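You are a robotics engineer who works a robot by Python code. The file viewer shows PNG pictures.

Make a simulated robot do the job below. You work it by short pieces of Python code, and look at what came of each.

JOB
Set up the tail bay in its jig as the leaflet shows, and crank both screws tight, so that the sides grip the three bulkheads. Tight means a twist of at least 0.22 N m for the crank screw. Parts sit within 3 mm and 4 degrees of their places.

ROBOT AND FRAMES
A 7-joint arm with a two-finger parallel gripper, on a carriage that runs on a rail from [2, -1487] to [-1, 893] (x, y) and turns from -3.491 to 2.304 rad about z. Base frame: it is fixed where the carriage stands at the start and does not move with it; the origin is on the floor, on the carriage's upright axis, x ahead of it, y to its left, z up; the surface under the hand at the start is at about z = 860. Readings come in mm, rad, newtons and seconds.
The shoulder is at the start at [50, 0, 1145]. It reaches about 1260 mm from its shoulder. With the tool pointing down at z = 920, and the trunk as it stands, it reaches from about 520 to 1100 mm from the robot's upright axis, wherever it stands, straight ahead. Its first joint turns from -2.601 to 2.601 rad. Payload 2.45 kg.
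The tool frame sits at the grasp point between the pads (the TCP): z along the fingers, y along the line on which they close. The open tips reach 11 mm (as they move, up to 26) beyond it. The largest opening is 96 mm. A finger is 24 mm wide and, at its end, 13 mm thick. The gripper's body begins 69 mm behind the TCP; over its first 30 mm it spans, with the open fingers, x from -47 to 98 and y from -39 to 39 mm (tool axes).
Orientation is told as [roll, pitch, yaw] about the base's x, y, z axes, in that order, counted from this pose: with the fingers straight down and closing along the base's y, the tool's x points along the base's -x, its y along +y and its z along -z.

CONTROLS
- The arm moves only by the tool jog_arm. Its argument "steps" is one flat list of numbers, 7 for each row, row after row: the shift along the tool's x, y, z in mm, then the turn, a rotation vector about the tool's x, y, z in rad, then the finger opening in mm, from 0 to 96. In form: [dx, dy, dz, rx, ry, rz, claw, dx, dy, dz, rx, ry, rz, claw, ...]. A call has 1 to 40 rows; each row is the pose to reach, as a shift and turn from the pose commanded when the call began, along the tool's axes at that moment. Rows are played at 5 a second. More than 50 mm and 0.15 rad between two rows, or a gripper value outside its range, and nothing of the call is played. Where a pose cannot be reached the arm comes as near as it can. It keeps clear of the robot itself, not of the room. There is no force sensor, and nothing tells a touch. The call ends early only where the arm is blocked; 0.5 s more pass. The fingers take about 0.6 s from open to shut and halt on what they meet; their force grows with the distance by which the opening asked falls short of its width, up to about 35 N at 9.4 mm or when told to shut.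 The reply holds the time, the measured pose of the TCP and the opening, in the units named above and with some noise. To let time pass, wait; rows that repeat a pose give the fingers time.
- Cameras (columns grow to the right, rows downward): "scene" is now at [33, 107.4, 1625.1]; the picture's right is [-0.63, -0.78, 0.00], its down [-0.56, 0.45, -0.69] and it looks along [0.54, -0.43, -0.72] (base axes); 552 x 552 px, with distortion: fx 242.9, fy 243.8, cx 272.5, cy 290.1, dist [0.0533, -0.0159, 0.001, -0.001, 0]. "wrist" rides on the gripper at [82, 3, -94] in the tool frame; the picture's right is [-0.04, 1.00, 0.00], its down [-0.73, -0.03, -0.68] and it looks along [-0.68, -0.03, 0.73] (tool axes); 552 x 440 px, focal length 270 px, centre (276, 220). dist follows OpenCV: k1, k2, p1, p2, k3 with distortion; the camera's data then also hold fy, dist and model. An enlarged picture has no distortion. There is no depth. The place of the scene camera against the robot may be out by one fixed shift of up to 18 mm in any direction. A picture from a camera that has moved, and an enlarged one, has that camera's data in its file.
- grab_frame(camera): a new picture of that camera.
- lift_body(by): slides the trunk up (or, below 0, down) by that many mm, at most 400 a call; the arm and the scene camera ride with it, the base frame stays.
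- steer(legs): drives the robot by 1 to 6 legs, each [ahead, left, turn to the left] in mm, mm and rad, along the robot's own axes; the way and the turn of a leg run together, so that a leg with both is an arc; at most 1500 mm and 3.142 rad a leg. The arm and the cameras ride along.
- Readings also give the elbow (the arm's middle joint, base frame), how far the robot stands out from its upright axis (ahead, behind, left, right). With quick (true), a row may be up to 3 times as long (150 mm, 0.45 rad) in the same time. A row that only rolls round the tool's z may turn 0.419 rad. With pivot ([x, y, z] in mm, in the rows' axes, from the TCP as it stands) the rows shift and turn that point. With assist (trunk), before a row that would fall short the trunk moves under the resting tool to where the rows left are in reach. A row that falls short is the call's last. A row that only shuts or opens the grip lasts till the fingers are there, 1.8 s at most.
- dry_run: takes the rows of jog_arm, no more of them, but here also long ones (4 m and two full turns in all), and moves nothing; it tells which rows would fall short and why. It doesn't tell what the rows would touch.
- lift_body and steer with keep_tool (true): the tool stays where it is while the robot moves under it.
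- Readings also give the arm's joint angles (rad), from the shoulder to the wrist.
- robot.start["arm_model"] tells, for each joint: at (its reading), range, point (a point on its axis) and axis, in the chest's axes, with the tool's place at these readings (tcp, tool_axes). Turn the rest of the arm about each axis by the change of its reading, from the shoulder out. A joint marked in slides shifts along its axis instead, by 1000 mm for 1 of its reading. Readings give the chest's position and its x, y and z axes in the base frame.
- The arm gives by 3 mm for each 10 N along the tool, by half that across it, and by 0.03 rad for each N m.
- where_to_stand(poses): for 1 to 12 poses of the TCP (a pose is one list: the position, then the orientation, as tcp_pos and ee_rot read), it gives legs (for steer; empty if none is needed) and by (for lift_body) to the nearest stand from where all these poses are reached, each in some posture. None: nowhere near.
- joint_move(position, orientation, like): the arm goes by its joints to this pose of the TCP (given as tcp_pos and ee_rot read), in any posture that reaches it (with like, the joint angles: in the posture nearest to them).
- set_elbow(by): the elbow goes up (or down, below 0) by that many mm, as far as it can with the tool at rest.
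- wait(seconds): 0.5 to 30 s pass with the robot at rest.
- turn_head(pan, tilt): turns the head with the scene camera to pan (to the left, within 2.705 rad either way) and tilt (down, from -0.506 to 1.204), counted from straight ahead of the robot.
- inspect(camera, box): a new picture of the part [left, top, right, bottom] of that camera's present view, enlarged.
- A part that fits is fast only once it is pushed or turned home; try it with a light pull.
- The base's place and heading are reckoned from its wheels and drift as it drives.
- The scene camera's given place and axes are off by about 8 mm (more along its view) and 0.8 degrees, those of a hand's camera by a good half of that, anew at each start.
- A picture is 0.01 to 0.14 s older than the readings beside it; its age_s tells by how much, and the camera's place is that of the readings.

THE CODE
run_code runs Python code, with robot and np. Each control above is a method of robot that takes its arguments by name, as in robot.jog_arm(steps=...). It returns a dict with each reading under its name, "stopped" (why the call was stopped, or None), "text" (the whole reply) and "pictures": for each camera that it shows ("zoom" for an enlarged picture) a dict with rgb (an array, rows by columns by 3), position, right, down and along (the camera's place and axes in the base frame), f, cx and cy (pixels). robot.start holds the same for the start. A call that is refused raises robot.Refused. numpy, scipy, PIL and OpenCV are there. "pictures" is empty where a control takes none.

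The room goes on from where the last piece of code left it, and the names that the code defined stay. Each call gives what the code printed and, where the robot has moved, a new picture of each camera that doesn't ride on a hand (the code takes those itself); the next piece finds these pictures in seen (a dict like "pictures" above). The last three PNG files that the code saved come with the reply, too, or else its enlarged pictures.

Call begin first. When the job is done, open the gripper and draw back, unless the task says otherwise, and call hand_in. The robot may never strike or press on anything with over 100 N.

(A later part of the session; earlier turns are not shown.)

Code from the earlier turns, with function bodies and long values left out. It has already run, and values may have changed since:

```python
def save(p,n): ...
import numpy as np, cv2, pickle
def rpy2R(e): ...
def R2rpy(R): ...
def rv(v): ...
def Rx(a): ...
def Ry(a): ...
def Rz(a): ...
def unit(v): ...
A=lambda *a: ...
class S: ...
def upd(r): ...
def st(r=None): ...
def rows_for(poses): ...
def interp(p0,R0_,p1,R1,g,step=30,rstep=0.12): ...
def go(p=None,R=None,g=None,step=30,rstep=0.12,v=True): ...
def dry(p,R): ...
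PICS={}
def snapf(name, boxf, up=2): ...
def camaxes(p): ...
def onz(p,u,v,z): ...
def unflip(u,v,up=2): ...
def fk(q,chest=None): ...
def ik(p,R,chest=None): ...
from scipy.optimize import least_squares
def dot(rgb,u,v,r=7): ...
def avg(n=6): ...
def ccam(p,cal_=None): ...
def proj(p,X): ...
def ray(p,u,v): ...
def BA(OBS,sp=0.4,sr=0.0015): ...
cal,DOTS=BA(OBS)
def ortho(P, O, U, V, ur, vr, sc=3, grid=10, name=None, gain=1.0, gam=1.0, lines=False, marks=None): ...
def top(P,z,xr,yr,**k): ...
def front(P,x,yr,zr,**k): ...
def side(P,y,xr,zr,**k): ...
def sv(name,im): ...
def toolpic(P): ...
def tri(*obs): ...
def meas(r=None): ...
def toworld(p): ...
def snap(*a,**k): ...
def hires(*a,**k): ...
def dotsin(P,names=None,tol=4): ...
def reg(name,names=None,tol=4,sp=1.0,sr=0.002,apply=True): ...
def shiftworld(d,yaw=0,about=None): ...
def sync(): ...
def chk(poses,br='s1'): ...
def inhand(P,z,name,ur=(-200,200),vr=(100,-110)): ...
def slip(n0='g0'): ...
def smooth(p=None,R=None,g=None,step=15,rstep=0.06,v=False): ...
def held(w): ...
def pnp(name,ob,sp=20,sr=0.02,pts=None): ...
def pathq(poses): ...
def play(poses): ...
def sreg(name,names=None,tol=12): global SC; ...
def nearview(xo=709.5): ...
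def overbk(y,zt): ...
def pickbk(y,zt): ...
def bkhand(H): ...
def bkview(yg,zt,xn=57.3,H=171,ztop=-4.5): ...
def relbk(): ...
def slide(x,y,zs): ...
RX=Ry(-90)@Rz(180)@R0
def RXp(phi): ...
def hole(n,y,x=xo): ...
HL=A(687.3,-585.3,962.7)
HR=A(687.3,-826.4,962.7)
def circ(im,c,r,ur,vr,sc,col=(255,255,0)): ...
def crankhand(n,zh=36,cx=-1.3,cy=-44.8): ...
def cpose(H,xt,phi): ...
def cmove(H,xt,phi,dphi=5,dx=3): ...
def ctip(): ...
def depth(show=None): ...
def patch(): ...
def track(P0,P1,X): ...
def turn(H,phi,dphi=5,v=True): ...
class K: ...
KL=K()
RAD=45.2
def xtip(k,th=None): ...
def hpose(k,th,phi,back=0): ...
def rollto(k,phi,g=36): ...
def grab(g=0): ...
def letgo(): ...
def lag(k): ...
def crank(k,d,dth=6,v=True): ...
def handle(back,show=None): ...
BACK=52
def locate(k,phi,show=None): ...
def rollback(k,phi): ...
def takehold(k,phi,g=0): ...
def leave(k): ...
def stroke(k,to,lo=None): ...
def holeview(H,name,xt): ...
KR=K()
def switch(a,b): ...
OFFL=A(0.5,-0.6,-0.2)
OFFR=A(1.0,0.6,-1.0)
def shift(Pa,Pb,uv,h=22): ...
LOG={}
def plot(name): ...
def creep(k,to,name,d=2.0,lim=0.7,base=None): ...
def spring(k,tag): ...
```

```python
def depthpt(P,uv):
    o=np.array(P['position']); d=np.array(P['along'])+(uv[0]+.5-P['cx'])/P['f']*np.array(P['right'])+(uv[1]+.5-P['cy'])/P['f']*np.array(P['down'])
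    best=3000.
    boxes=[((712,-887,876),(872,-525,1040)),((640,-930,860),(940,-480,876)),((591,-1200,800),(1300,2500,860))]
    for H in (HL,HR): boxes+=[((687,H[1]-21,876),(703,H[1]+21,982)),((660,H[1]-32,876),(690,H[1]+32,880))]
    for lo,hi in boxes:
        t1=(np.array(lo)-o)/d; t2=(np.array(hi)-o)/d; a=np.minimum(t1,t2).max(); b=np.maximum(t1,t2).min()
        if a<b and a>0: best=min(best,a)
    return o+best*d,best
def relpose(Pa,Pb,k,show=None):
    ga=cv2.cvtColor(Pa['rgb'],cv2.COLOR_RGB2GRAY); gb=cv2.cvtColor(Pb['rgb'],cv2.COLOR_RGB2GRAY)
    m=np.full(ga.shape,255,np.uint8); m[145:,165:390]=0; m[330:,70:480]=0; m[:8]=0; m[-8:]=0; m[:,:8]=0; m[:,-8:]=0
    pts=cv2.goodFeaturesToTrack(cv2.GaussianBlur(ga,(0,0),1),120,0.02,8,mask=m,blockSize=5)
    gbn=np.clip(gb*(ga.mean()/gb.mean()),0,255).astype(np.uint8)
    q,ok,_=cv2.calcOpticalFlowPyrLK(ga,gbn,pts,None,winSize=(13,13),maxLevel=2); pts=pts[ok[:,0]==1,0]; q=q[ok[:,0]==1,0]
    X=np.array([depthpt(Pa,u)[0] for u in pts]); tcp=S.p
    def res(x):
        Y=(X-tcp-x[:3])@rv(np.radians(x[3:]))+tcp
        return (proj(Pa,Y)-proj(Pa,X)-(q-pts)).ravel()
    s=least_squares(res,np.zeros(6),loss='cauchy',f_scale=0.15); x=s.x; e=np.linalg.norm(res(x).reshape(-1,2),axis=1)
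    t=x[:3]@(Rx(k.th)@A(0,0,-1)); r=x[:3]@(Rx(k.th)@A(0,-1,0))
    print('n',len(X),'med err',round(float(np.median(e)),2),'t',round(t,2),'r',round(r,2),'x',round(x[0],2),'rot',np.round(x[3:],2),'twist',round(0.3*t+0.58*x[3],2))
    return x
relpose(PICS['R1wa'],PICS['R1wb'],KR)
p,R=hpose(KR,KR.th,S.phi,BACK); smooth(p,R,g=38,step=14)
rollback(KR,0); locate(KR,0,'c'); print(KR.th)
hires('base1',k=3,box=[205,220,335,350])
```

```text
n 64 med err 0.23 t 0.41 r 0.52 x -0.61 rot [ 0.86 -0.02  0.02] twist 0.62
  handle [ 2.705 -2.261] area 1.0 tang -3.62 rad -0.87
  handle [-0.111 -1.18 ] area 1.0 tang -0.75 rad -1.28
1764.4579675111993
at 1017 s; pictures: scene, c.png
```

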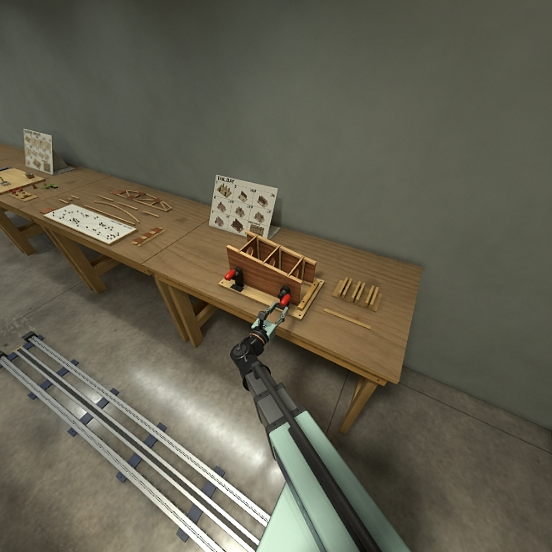

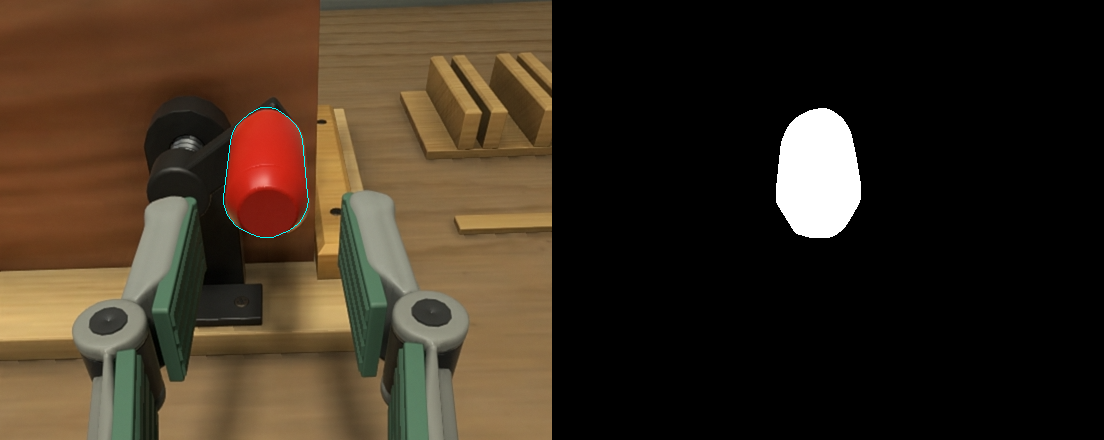

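```python
Pa,Pb=PICS['base0'],PICS['base1']; print(Pa['rgb'].shape)
sv('b1',Pb['rgb'])
d=np.clip(128+2.0*(Pb['rgb'].astype(float)*Pa['rgb'].mean()/Pb['rgb'].mean()-Pa['rgb']),0,255).astype(np.uint8); sv('bd',d)
print(DOTS)
```

```text
(440, 552, 3)
{'CFL': array([ 911.856, -499.49 ,  876.732]), 'CFR': array([ 912.065, -911.784,  876.755]), 'CNL': array([ 670.346, -499.801,  876.736]), 'CNR': array([ 670.724, -912.11 ,  876.749]), 'PLF': array([ 821.33 , -645.414,  887.732]), 'PLN': array([ 761.018, -645.465,  887.755]), 'PRF': array([ 821.482, -766.026,  887.807]), 'PRN': array([ 761.161, -766.142,  887.784]), 'SLF': array([ 851.424, -510.626,  898.861]), 'SLN': array([ 730.698, -510.787,  898.832]), 'SRF': array([ 851.818, -900.82 ,  898.837]), 'SRN': array([ 731.132, -900.93 ,  898.847])}
at 1017 s; pictures: b1.png, bd.png
```

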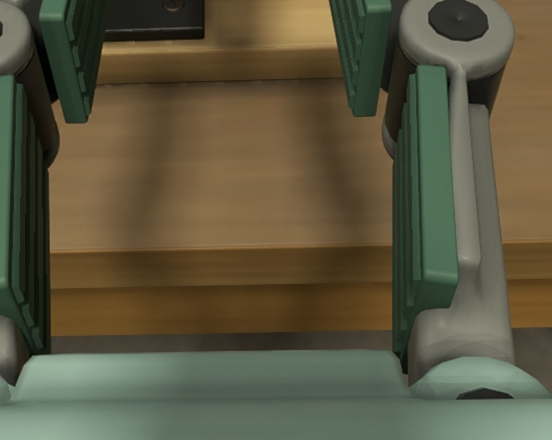

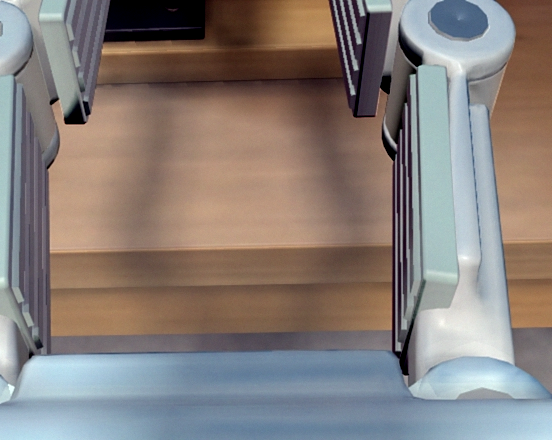

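```python
Rv=Ry(47)@RX
smooth([540,-850,1000],RX,step=20); smooth([560,-826,1160],RX,g=90,step=30)
smooth([725,-826,1150],Rv,step=30,rstep=0.1); upd(robot.wait(seconds=0.5)); st()
P=hires('v1',k=3,box=(92,0,460,300)); reg('v1',tol=6,sp=1.5,sr=0.003); P=PICS['v1']
sv('a',P['rgb'])
sv('b',np.hstack([top(P,1026,(700,765),(-800,-850),sc=10,grid=5),top(P,1026,(830,895),(-800,-850),sc=10,grid=5)]))
```

```text
t 1023.5 tcp [ 722.8 -827.2 1153.1] rpy [  0.     43.258 179.68 ] g 90.2 dp [-2.2 -1.2  3.1] dR [-0.001 -0.258 -0.32 ] q [-0.798, 1.724, 0.14, 0.14, -0.546, -1.19, -2.297] stop None
reg v1 ['CFR', 'CNR', 'PRF', 'PRN', 'SRF', 'SRN'] d [-0.259 -0.324  0.32 ] [ 0.046 -0.003 -0.049] res 1.73 | tool vs cmd [-1.796 -1.444  4.176] [ 0.049 -0.35  -0.314]
at 1023 s; pictures: scene, a.png, b.png
```

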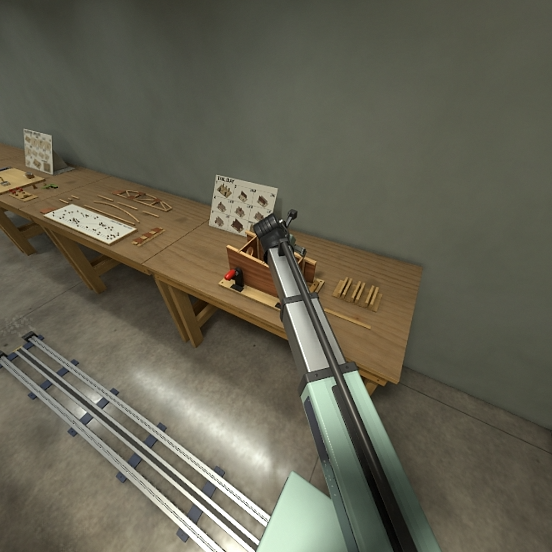

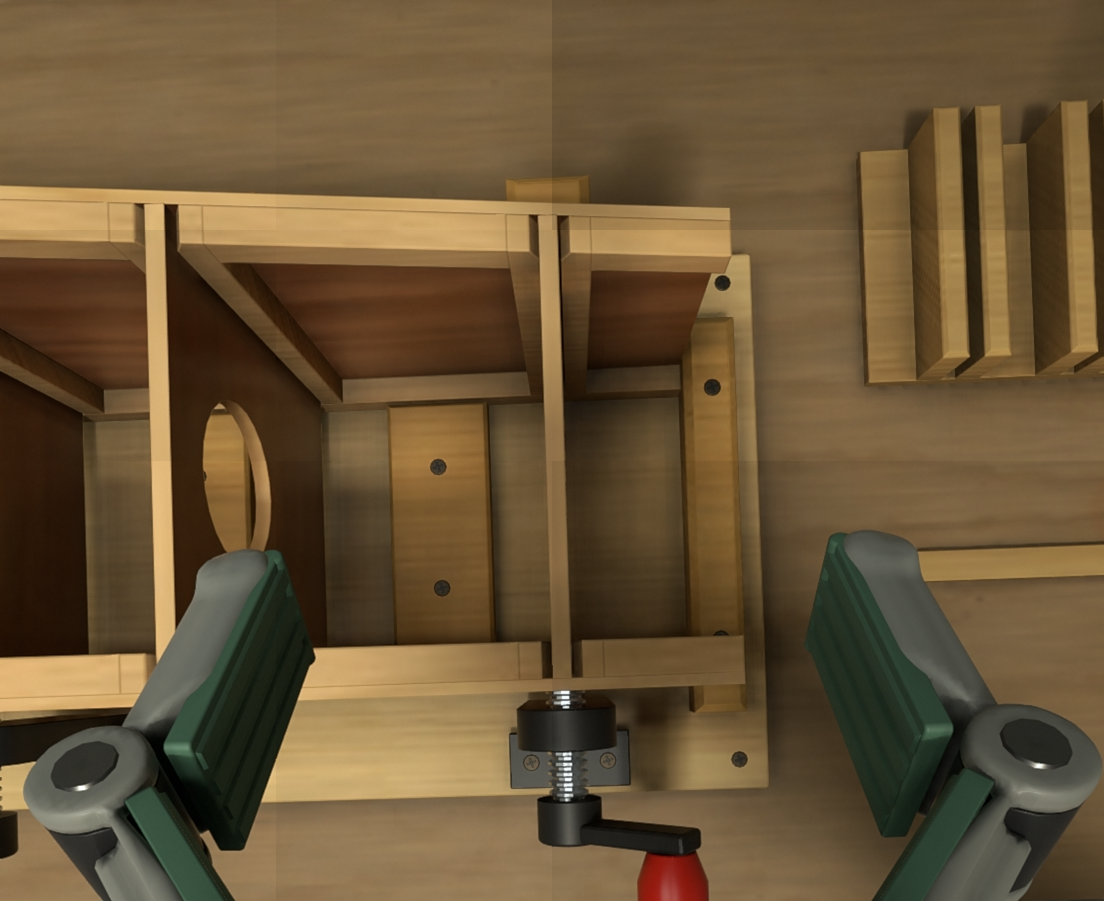

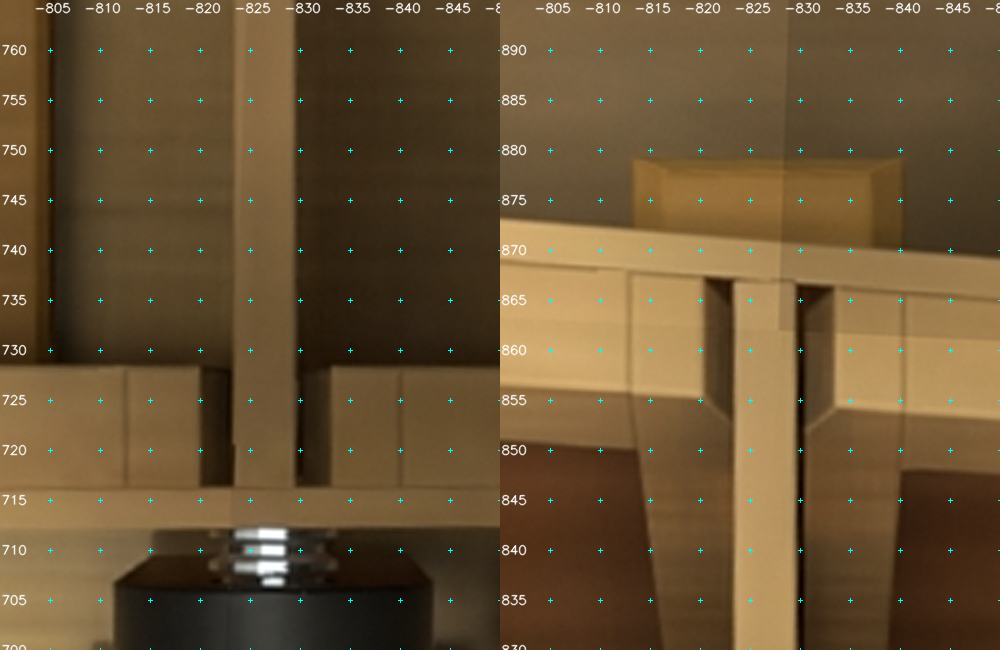

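```python
smooth([560,-700,1160],RX,g=38,step=30,rstep=0.1)
S.off=OFFL.copy(); S.phi=0
q=hpose(KL,KL.th,0,BACK)[0]; q[0]=535; smooth(q,RX,step=30)
locate(KL,0,'c'); print(KL.th)
takehold(KL,-20)
Pw=snap('L0','wrist',sv=False)
print(creep(KL,1830,'L1',lim=0.65),KL.th,S.phi); print(np.round(np.array(LOG['L1'])[-10:],2)); plot('L1')
snap('l6','scene',[205,245,297,337])
```

```text
handle [-0.12  -1.111] area 1.01 tang -1.26 rad -0.64
1730.3986405104192
  handle [ 0.515 -0.554] area 1.0 tang -0.98 rad -0.16
grab 25.8 [-1.61  2.41 -0.75  0.13]
stop: twist 0.91 base 0.53
True 1771.1508996956704 22.0
[[1753.15   -2.32    1.14   -0.91   -0.29    0.86   25.8 ]
 [1755.15   -1.4     2.46   -0.74   -0.29    0.59   25.8 ]
 [1757.15   -0.84    1.68   -1.86   -0.34    0.45   25.8 ]
 [1759.15   -1.52    2.12   -1.08   -0.39    0.68   25.8 ]
 [1761.15   -2.29    3.13   -1.4    -0.38    0.91   25.8 ]
 [1763.15   -2.8     1.76   -1.02   -0.49    1.12   25.8 ]
 [1765.15   -2.      2.5    -0.65   -0.43    0.85   25.8 ]
 [1767.15   -0.95    2.19   -0.47   -0.37    0.5    25.8 ]
 [1769.15   -2.63    1.68    0.01   -0.65    1.17   25.8 ]
 [1771.15   -4.49    1.57    0.09   -0.64    1.72   25.8 ]]
at 1059 s; pictures: scene, c.png, plot.png, l6.png
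```

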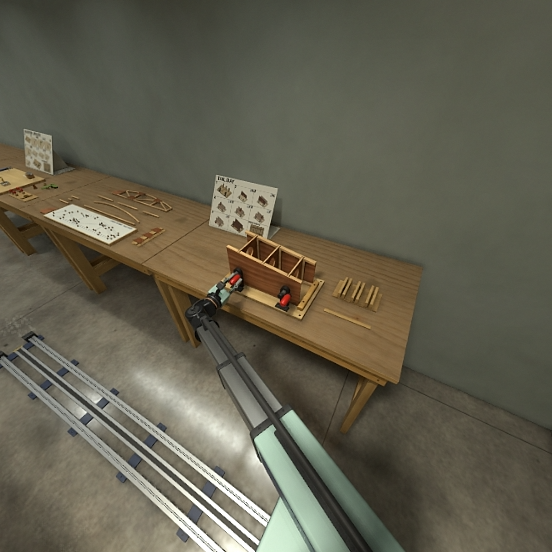

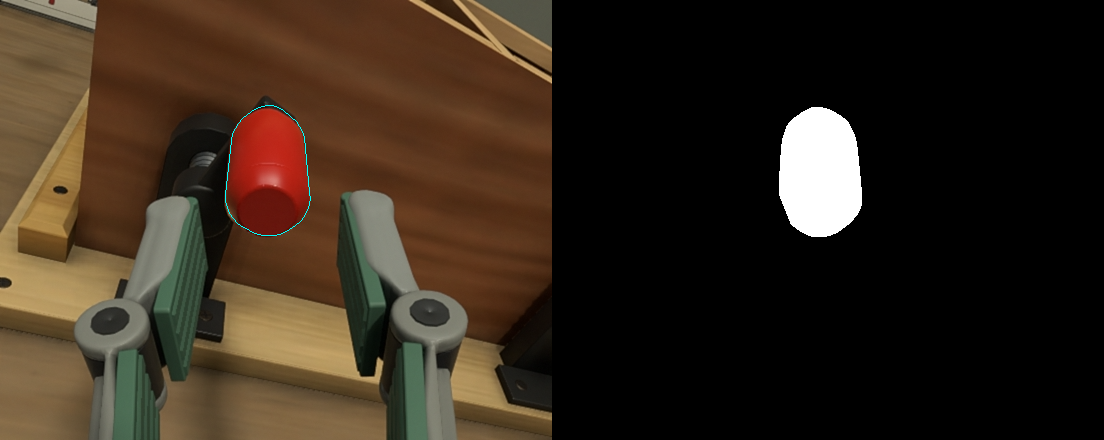

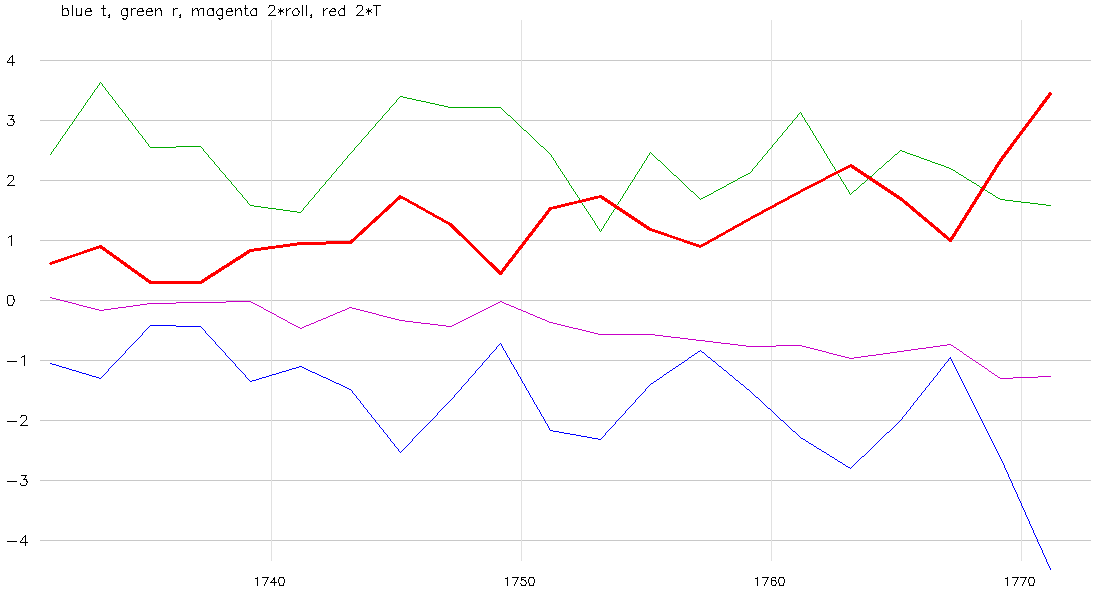

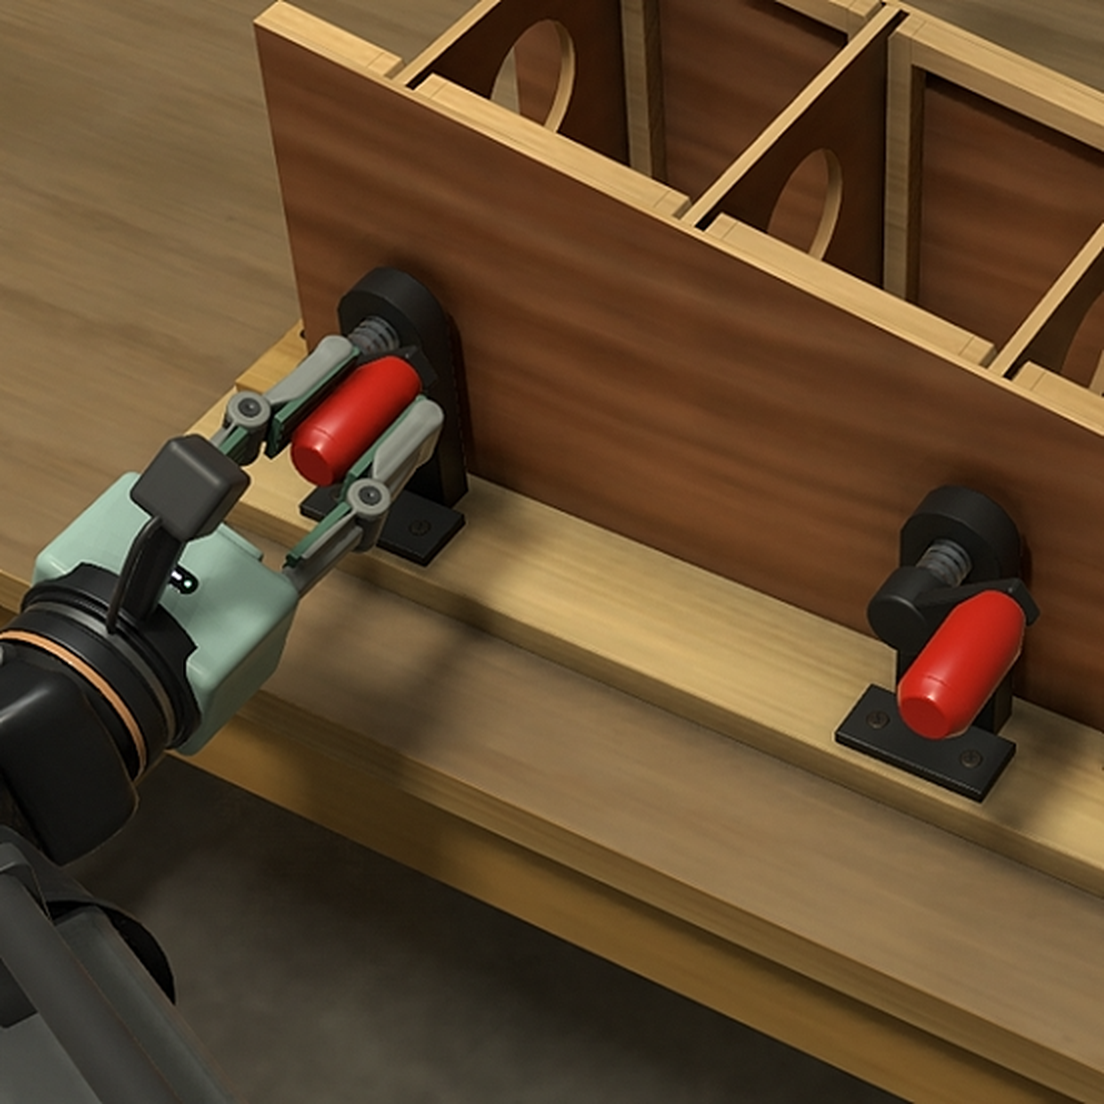

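```python
BOXL=[205,245,297,337]; BOXR=[235,255,327,347]
def crankmove(k,Pa,Pb,th=None):
    th=k.th if th is None else th
    # handle end face against the jig, in degrees of the crank
    E=lambda t:A(xtip(k)-114.5,k.H[1],k.H[2])+RAD*Rx(t)@A(0,-1,0)
    g=(proj(Pa,E(th+.5)[None])-proj(Pa,E(th-.5)[None]))[0]
    im=Pa['rgb'].astype(float); m=((im[...,0]>2.4*im[...,1])&(im[...,0]>2.2*im[...,2])&(im[...,0]>40)).astype(np.uint8)
    uv=k.uv; d=shift(Pa,Pb,uv,h=k.h); ref=np.mean([shift(Pa,Pb,u,h=12) for u in k.refs],0)
    return (d-ref)@g/(g@g),d-ref,g
KL.uv=(157,230); KL.h=13; KL.refs=[(485,379),(438,360),(214,278)]
def fine(k,n,d=1.0):
    box=BOXL if k is KL else BOXR
    a=snap('fa','wrist',sv=False); sa=snap('fsa','scene',box,sv=False)
    for i in range(n):
        crank(k,d,v=False); upd(robot.wait(seconds=0.6))
        b=snap('fb','wrist',sv=False); sb=snap('fsb','scene',box,sv=False)
        print('th',round(k.th,1),'lag',lag(k),'g',S.last['gripper_width'],'crank',crankmove(k,sa,sb)); relpose(a,b,k); a,sa=b,sb
fine(KL,2)
```

```text
th 1772.2 lag [-5.13  1.39  0.08 -0.61] g 25.8 crank (np.float64(-0.07225243542740672), array([ 0.01 , -0.096]), array([0.554, 0.91 ]))
n 62 med err 0.19 t -0.54 r -0.22 x -0.04 rot [1.05 0.1  0.01] twist 0.45
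th 1773.2 lag [-5.67  1.16  0.16 -0.53] g 25.8 crank (np.float64(0.08696052357562832), array([0.067, 0.067]), array([0.54 , 0.911]))
n 60 med err 0.22 t -0.64 r -0.33 x 0.06 rot [1.15 0.05 0.02] twist 0.48
at 1061 s; pictures: scene, 1693_zoom.png, 1697_zoom.png, 1701_zoom.png
```

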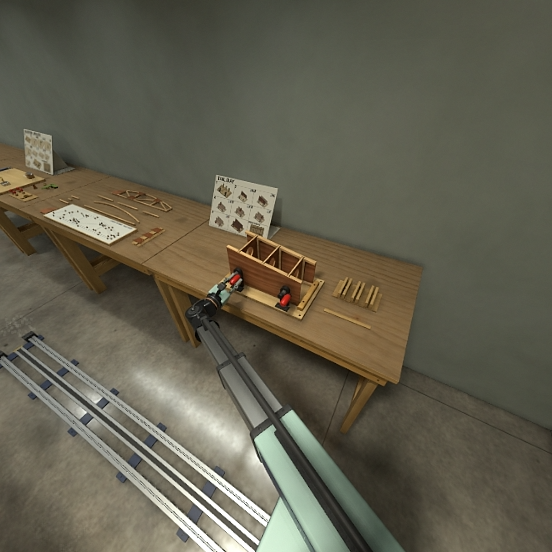

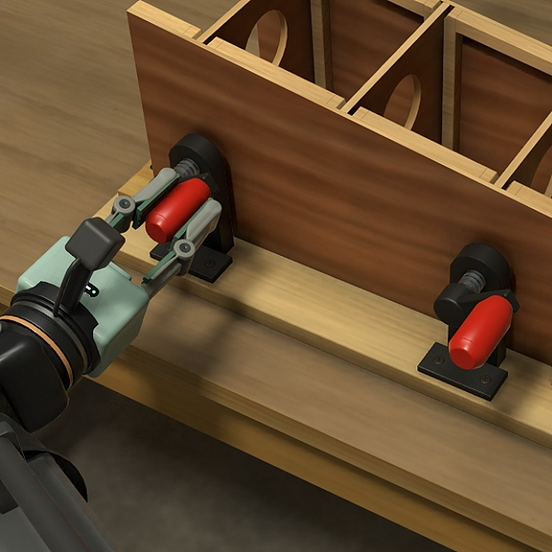

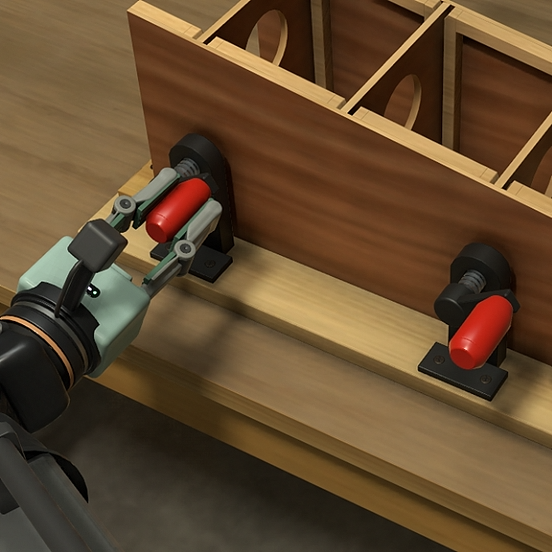

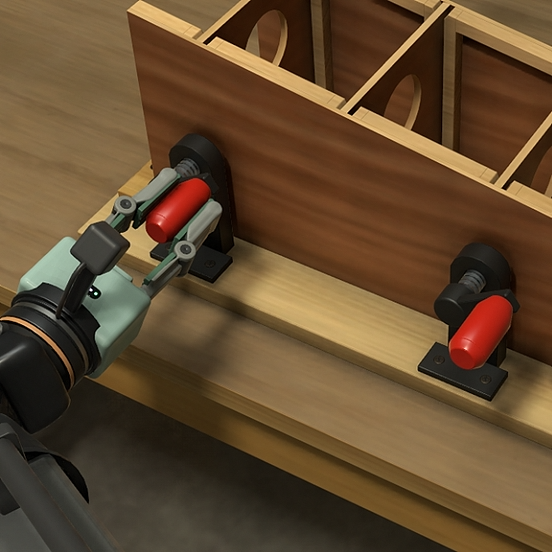

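```python
spring(KL,'L1')
relpose(PICS['L1wa'],PICS['L1wb'],KL)
print(crankmove(KL,PICS['L1sa'],PICS['L1sb']))
```

```text
held [-5.67  1.16  0.16 -0.53] free [-2.77  1.37 -0.84 -0.18]
n 60 med err 0.19 t 1.39 r 1.92 x -3.08 rot [ 0.26  0.56 -0.  ] twist 0.57
(np.float64(0.01333469078035703), array([ 0.084, -0.033]), array([0.54 , 0.911]))
at 1064 s; pictures: scene, spr_w.png, spr_s.png
```

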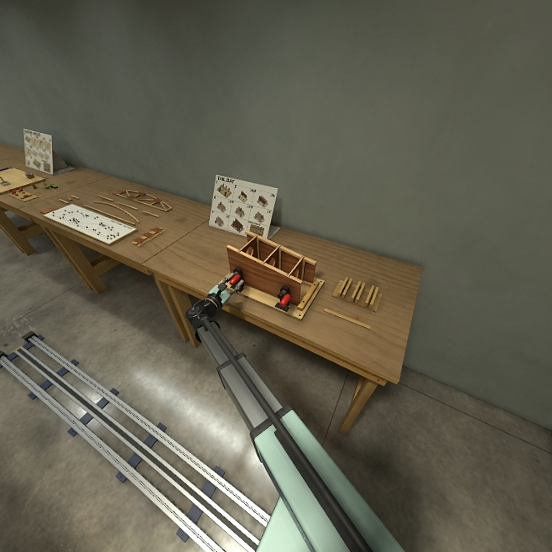

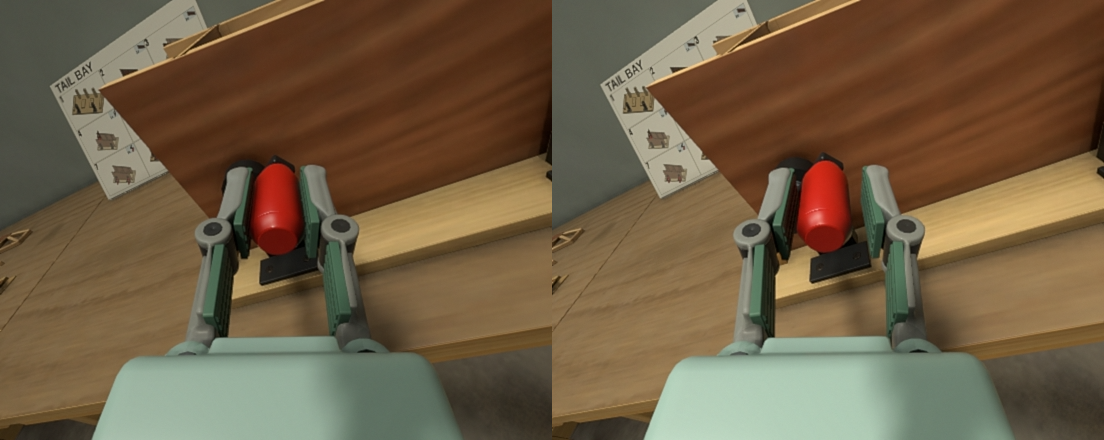

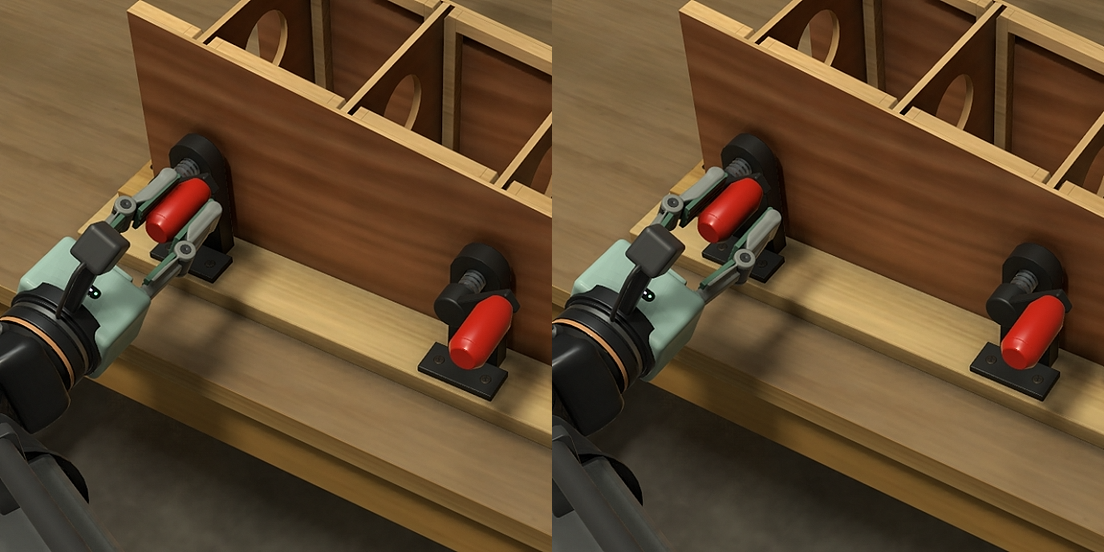

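```python
p,R=hpose(KL,KL.th,S.phi,BACK); smooth(p,R,g=38,step=14)
rollback(KL,0); locate(KL,0); print(KL.th)
S.off=OFFR.copy()
p=S.p.copy(); p[0]=535; smooth(p,RX,step=20)
q=hpose(KR,KR.th,0,BACK)[0]; q[0]=535; smooth(q,RX,step=35); S.phi=0
locate(KR,0); takehold(KR,0); upd(robot.wait(seconds=0.5)); print(KR.th,lag(KR))
P=snap('r7','scene',BOXR)
```

```text
handle [ 2.525 -2.1  ] area 1.01 tang -3.34 rad -1.0
  handle [0.297 0.021] area 1.01 tang -0.4 rad -0.09
1768.416339056463
  handle [0.23  0.384] area 0.98 tang -0.14 rad 0.2
  handle [0.293 0.374] area 0.97 tang -0.19 rad 0.23
Traceback (most recent call last):
  File "code115", line 6, in <module>
    locate(KR,0); takehold(KR,0); upd(robot.wait(seconds=0.5)); print(KR.th,lag(KR))
                  ~~~~~~~~^^^^^^
  File "code87", line 8, in takehold
    if np.abs(l[:3]).max()>3: raise RuntimeError('touch on the way in %s'%l)
                              ^^^^^^^^^^^^^^^^^^^^^^^^^^^^^^^^^^^^^^^^^^^^^^
RuntimeError: touch on the way in [-3.49  1.07 -2.06 -0.06]
at 1076 s; pictures: scene, c.png
```

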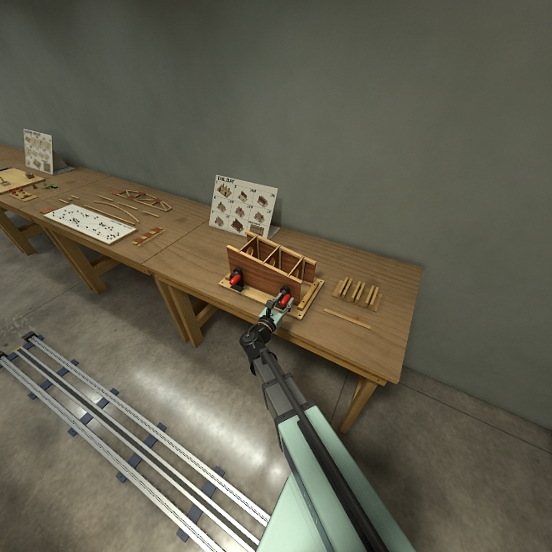

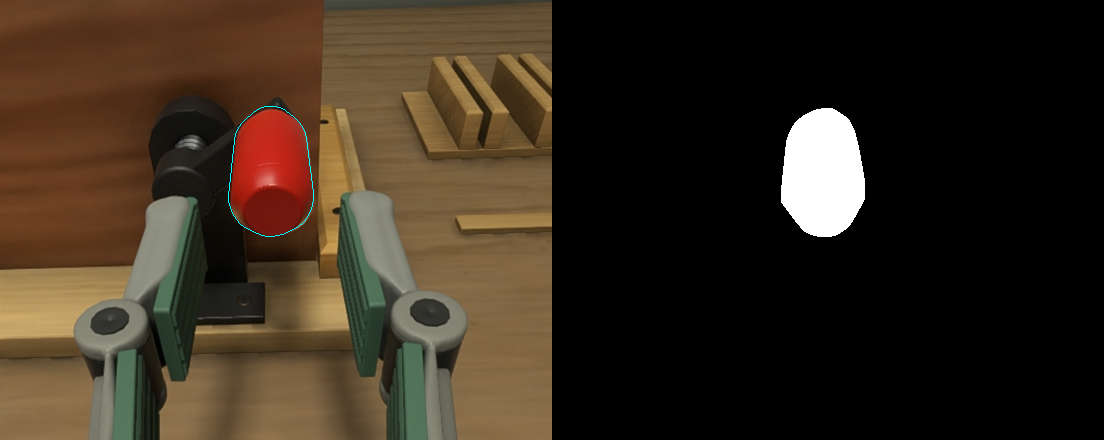

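```python
upd(robot.wait(seconds=0.5)); st()
print(handle(0,'c'))
P=snap('r7','scene',BOXR)
```

```text
t 1077.0 tcp [ 613.7 -861.2  991.6] rpy [  25.669   89.84  -154.183] g 37.5 dp [-2.156  1.184  3.355] dR [-0.07   0.144  0.149] q [-0.963, 1.234, 0.08, 0.08, -1.808, -0.979, -1.162] stop None
(array([-0.873,  0.86 ]), 0.9759027175376381)
at 1077 s; pictures: scene, c.png, r7.png
```

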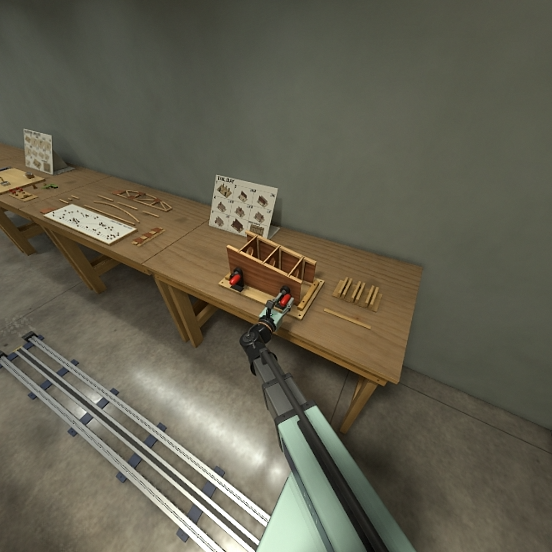

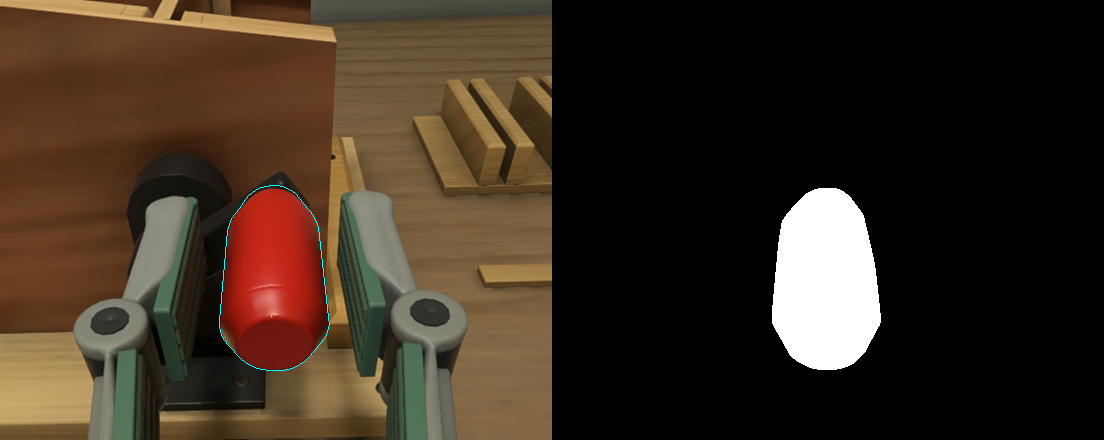

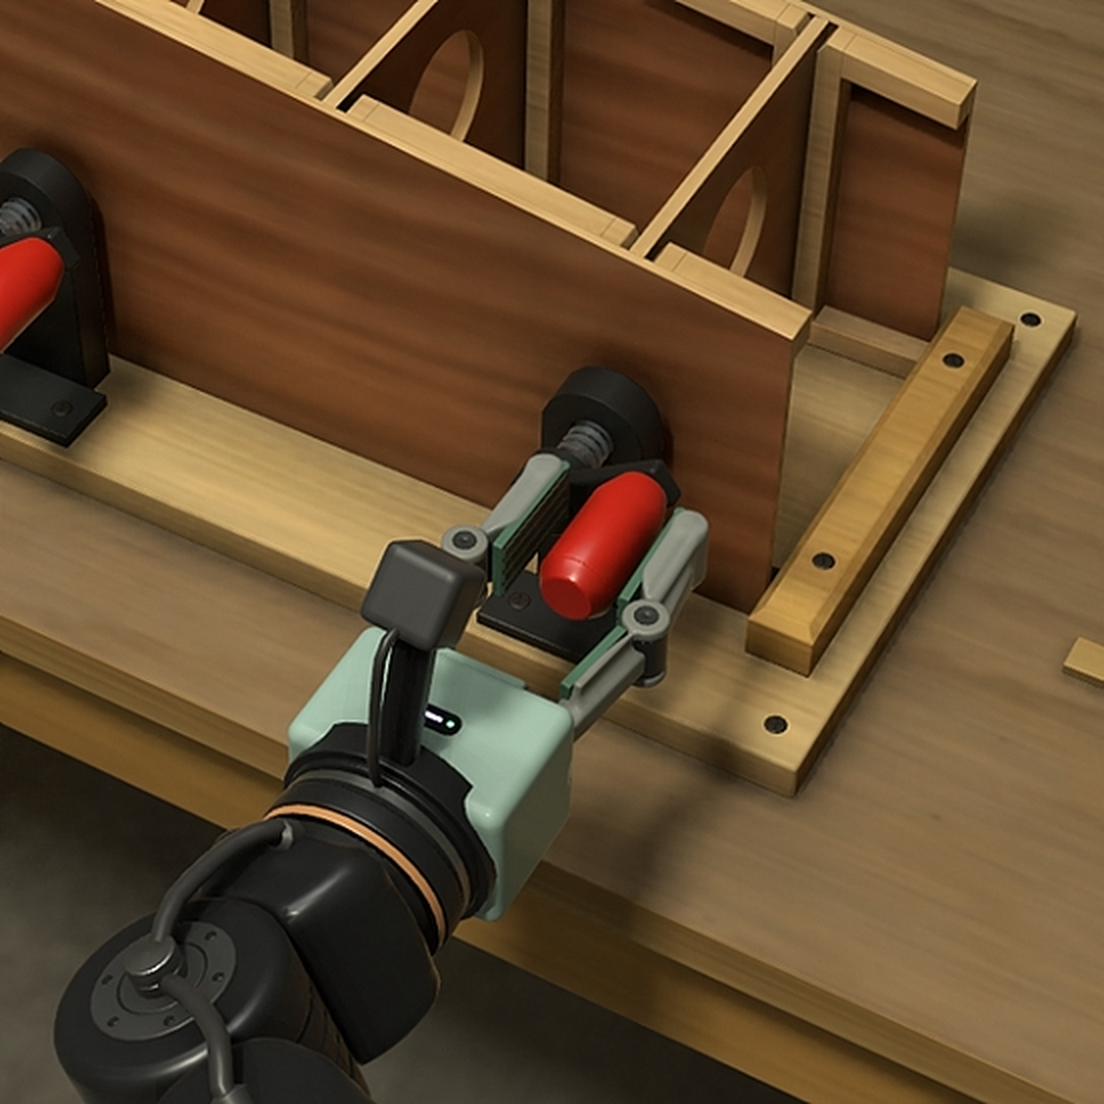

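```python
KR.uv=(285,298); KR.h=13; KR.refs=[(411,280),(388,362),(477,180)]
s0=snap('R2s0','scene',BOXR,sv=False)
grab(0); upd(robot.wait(seconds=0.5)); print(S.last['gripper_width'],lag(KR)); held(26)
fine(KR,4)
print('total',crankmove(KR,s0,PICS['fsb']))
sv('a',cv2.resize(PICS['fsb']['rgb'],None,fx=2,fy=2))
```

```text
26.0 [-3.77  2.39 -1.56 -0.09]
th 1765.0 lag [-4.24  2.31 -1.57 -0.71] g 26.0 crank (np.float64(0.39953095414278755), array([0.268, 0.359]), array([0.605, 0.943]))
n 60 med err 0.19 t -0.04 r -0.13 x 0.1 rot [ 0.38 -0.16 -0.06] twist 0.21
th 1766.0 lag [-4.9   2.11 -1.58 -0.83] g 26.0 crank (np.float64(0.03692227497316954), array([0.048, 0.018]), array([0.588, 0.943]))
n 64 med err 0.18 t -0.37 r -0.47 x -0.11 rot [ 0.9  -0.03 -0.07] twist 0.41
th 1767.0 lag [-4.68  2.17 -1.79 -0.78] g 26.0 crank (np.float64(0.01680741978292208), array([0.018, 0.011]), array([0.572, 0.944]))
n 65 med err 0.17 t -0.31 r -0.65 x -0.0 rot [ 0.98  0.11 -0.08] twist 0.48
th 1768.0 lag [-5.11  1.96 -1.8  -0.5 ] g 26.0 crank (np.float64(0.06517744394694977), array([0.05 , 0.054]), array([0.555, 0.944]))
n 67 med err 0.28 t -0.68 r -0.67 x 0.01 rot [ 1.2  -0.28  0.02] twist 0.49
total (np.float64(0.08355887716356386), array([0.038, 0.084]), array([0.555, 0.945]))
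at 1084 s; pictures: scene, a.png
```

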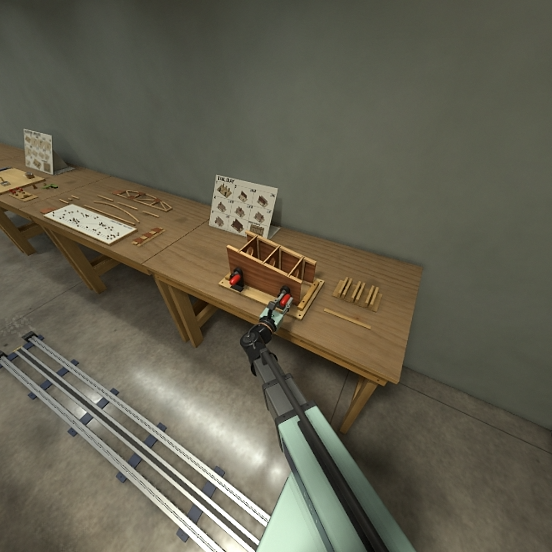

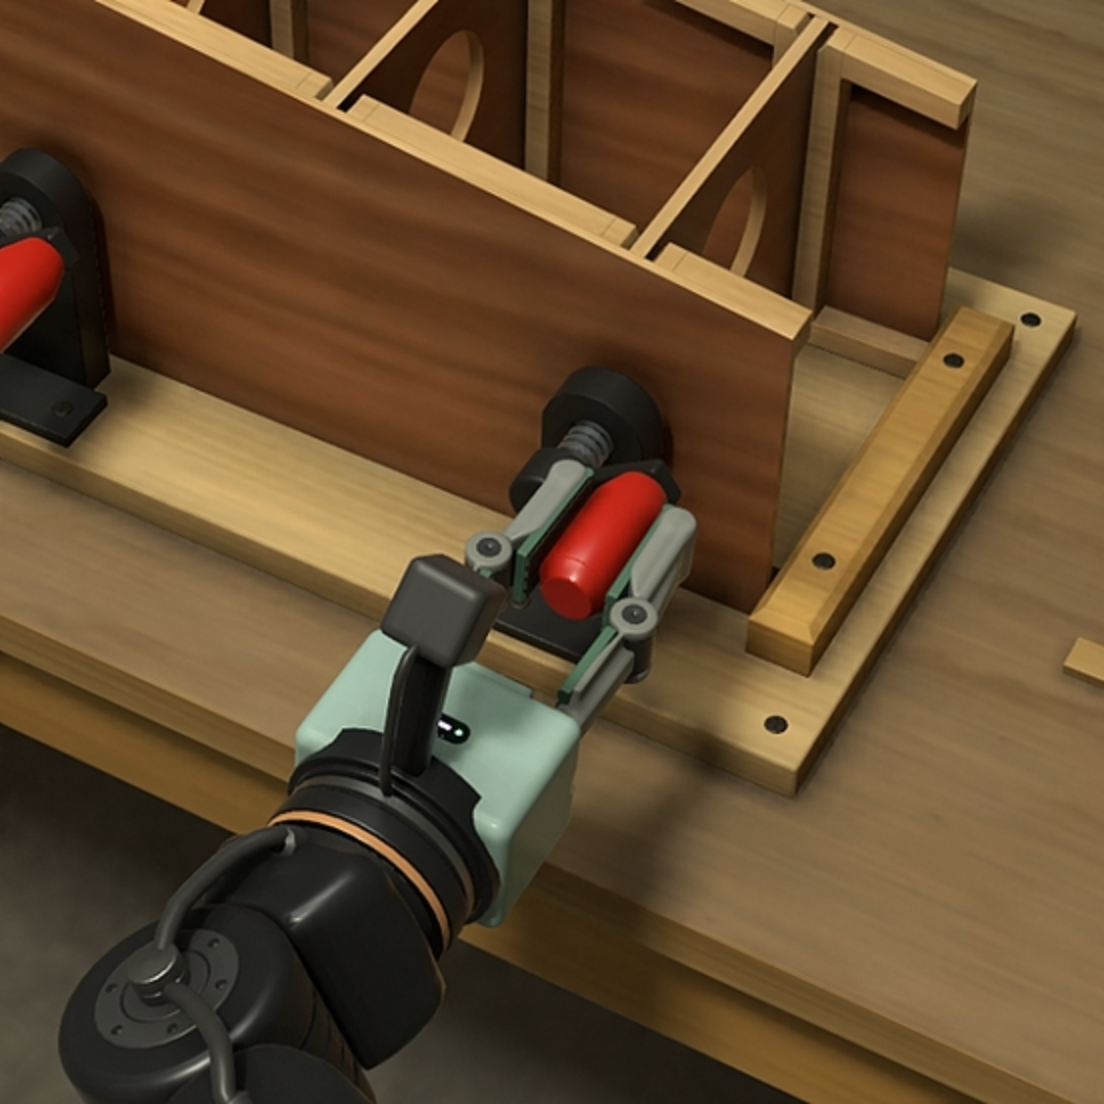

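```python
fine(KR,1)
spring(KR,'R2'); relpose(PICS['R2wa'],PICS['R2wb'],KR)
print('on release',crankmove(KR,PICS['R2sa'],PICS['R2sb']))
print('handle',handle(0))
p,R=hpose(KR,KR.th,S.phi,BACK); smooth(p,R,g=44,step=14)
rollback(KR,0); smooth([530,-860,1000],RX,g=44,step=20); upd(robot.wait(seconds=1))
e=snap('Rend','scene',BOXR,sv=False); print('right, after drawing back',crankmove(KR,PICS['R2sa'],e),crankmove(KR,PICS['R2s0'],e))
e=snap('Lend','scene',BOXL); print('left',crankmove(KL,PICS['L1sa'],e),crankmove(KL,PICS['L1sb'],e))
```

```text
th 1769.0 lag [-5.11  0.9  -0.21 -0.57] g 26.0 crank (np.float64(0.00936856589667364), array([ 0.021, -0.   ]), array([0.538, 0.944]))
n 66 med err 0.19 t -0.36 r -0.64 x -0.16 rot [0.96 0.01 0.01] twist 0.45
held [-5.11  0.9  -0.21 -0.57] free [-3.05  1.41 -1.61  0.14]
n 73 med err 0.22 t 1.68 r -0.54 x -0.56 rot [ 0.65  0.68 -0.37] twist 0.88
on release (np.float64(0.028051444504834506), array([0.052, 0.006]), array([0.538, 0.944]))
handle (array([ 2.081, -1.759]), 0.9746142576999908)
right, after drawing back (np.float64(0.011236963743034198), array([ 0.131, -0.061]), array([0.538, 0.944])) (np.float64(0.05167238622017559), array([0.091, 0.013]), array([0.538, 0.945]))
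left (np.float64(-0.16454036959100887), array([-0.092, -0.154]), array([0.603, 0.908])) (np.float64(-0.0008064801667777184), array([ 0.02 , -0.015]), array([0.603, 0.908]))
at 1092 s; pictures: scene, spr_w.png, spr_s.png, Lend.png
```

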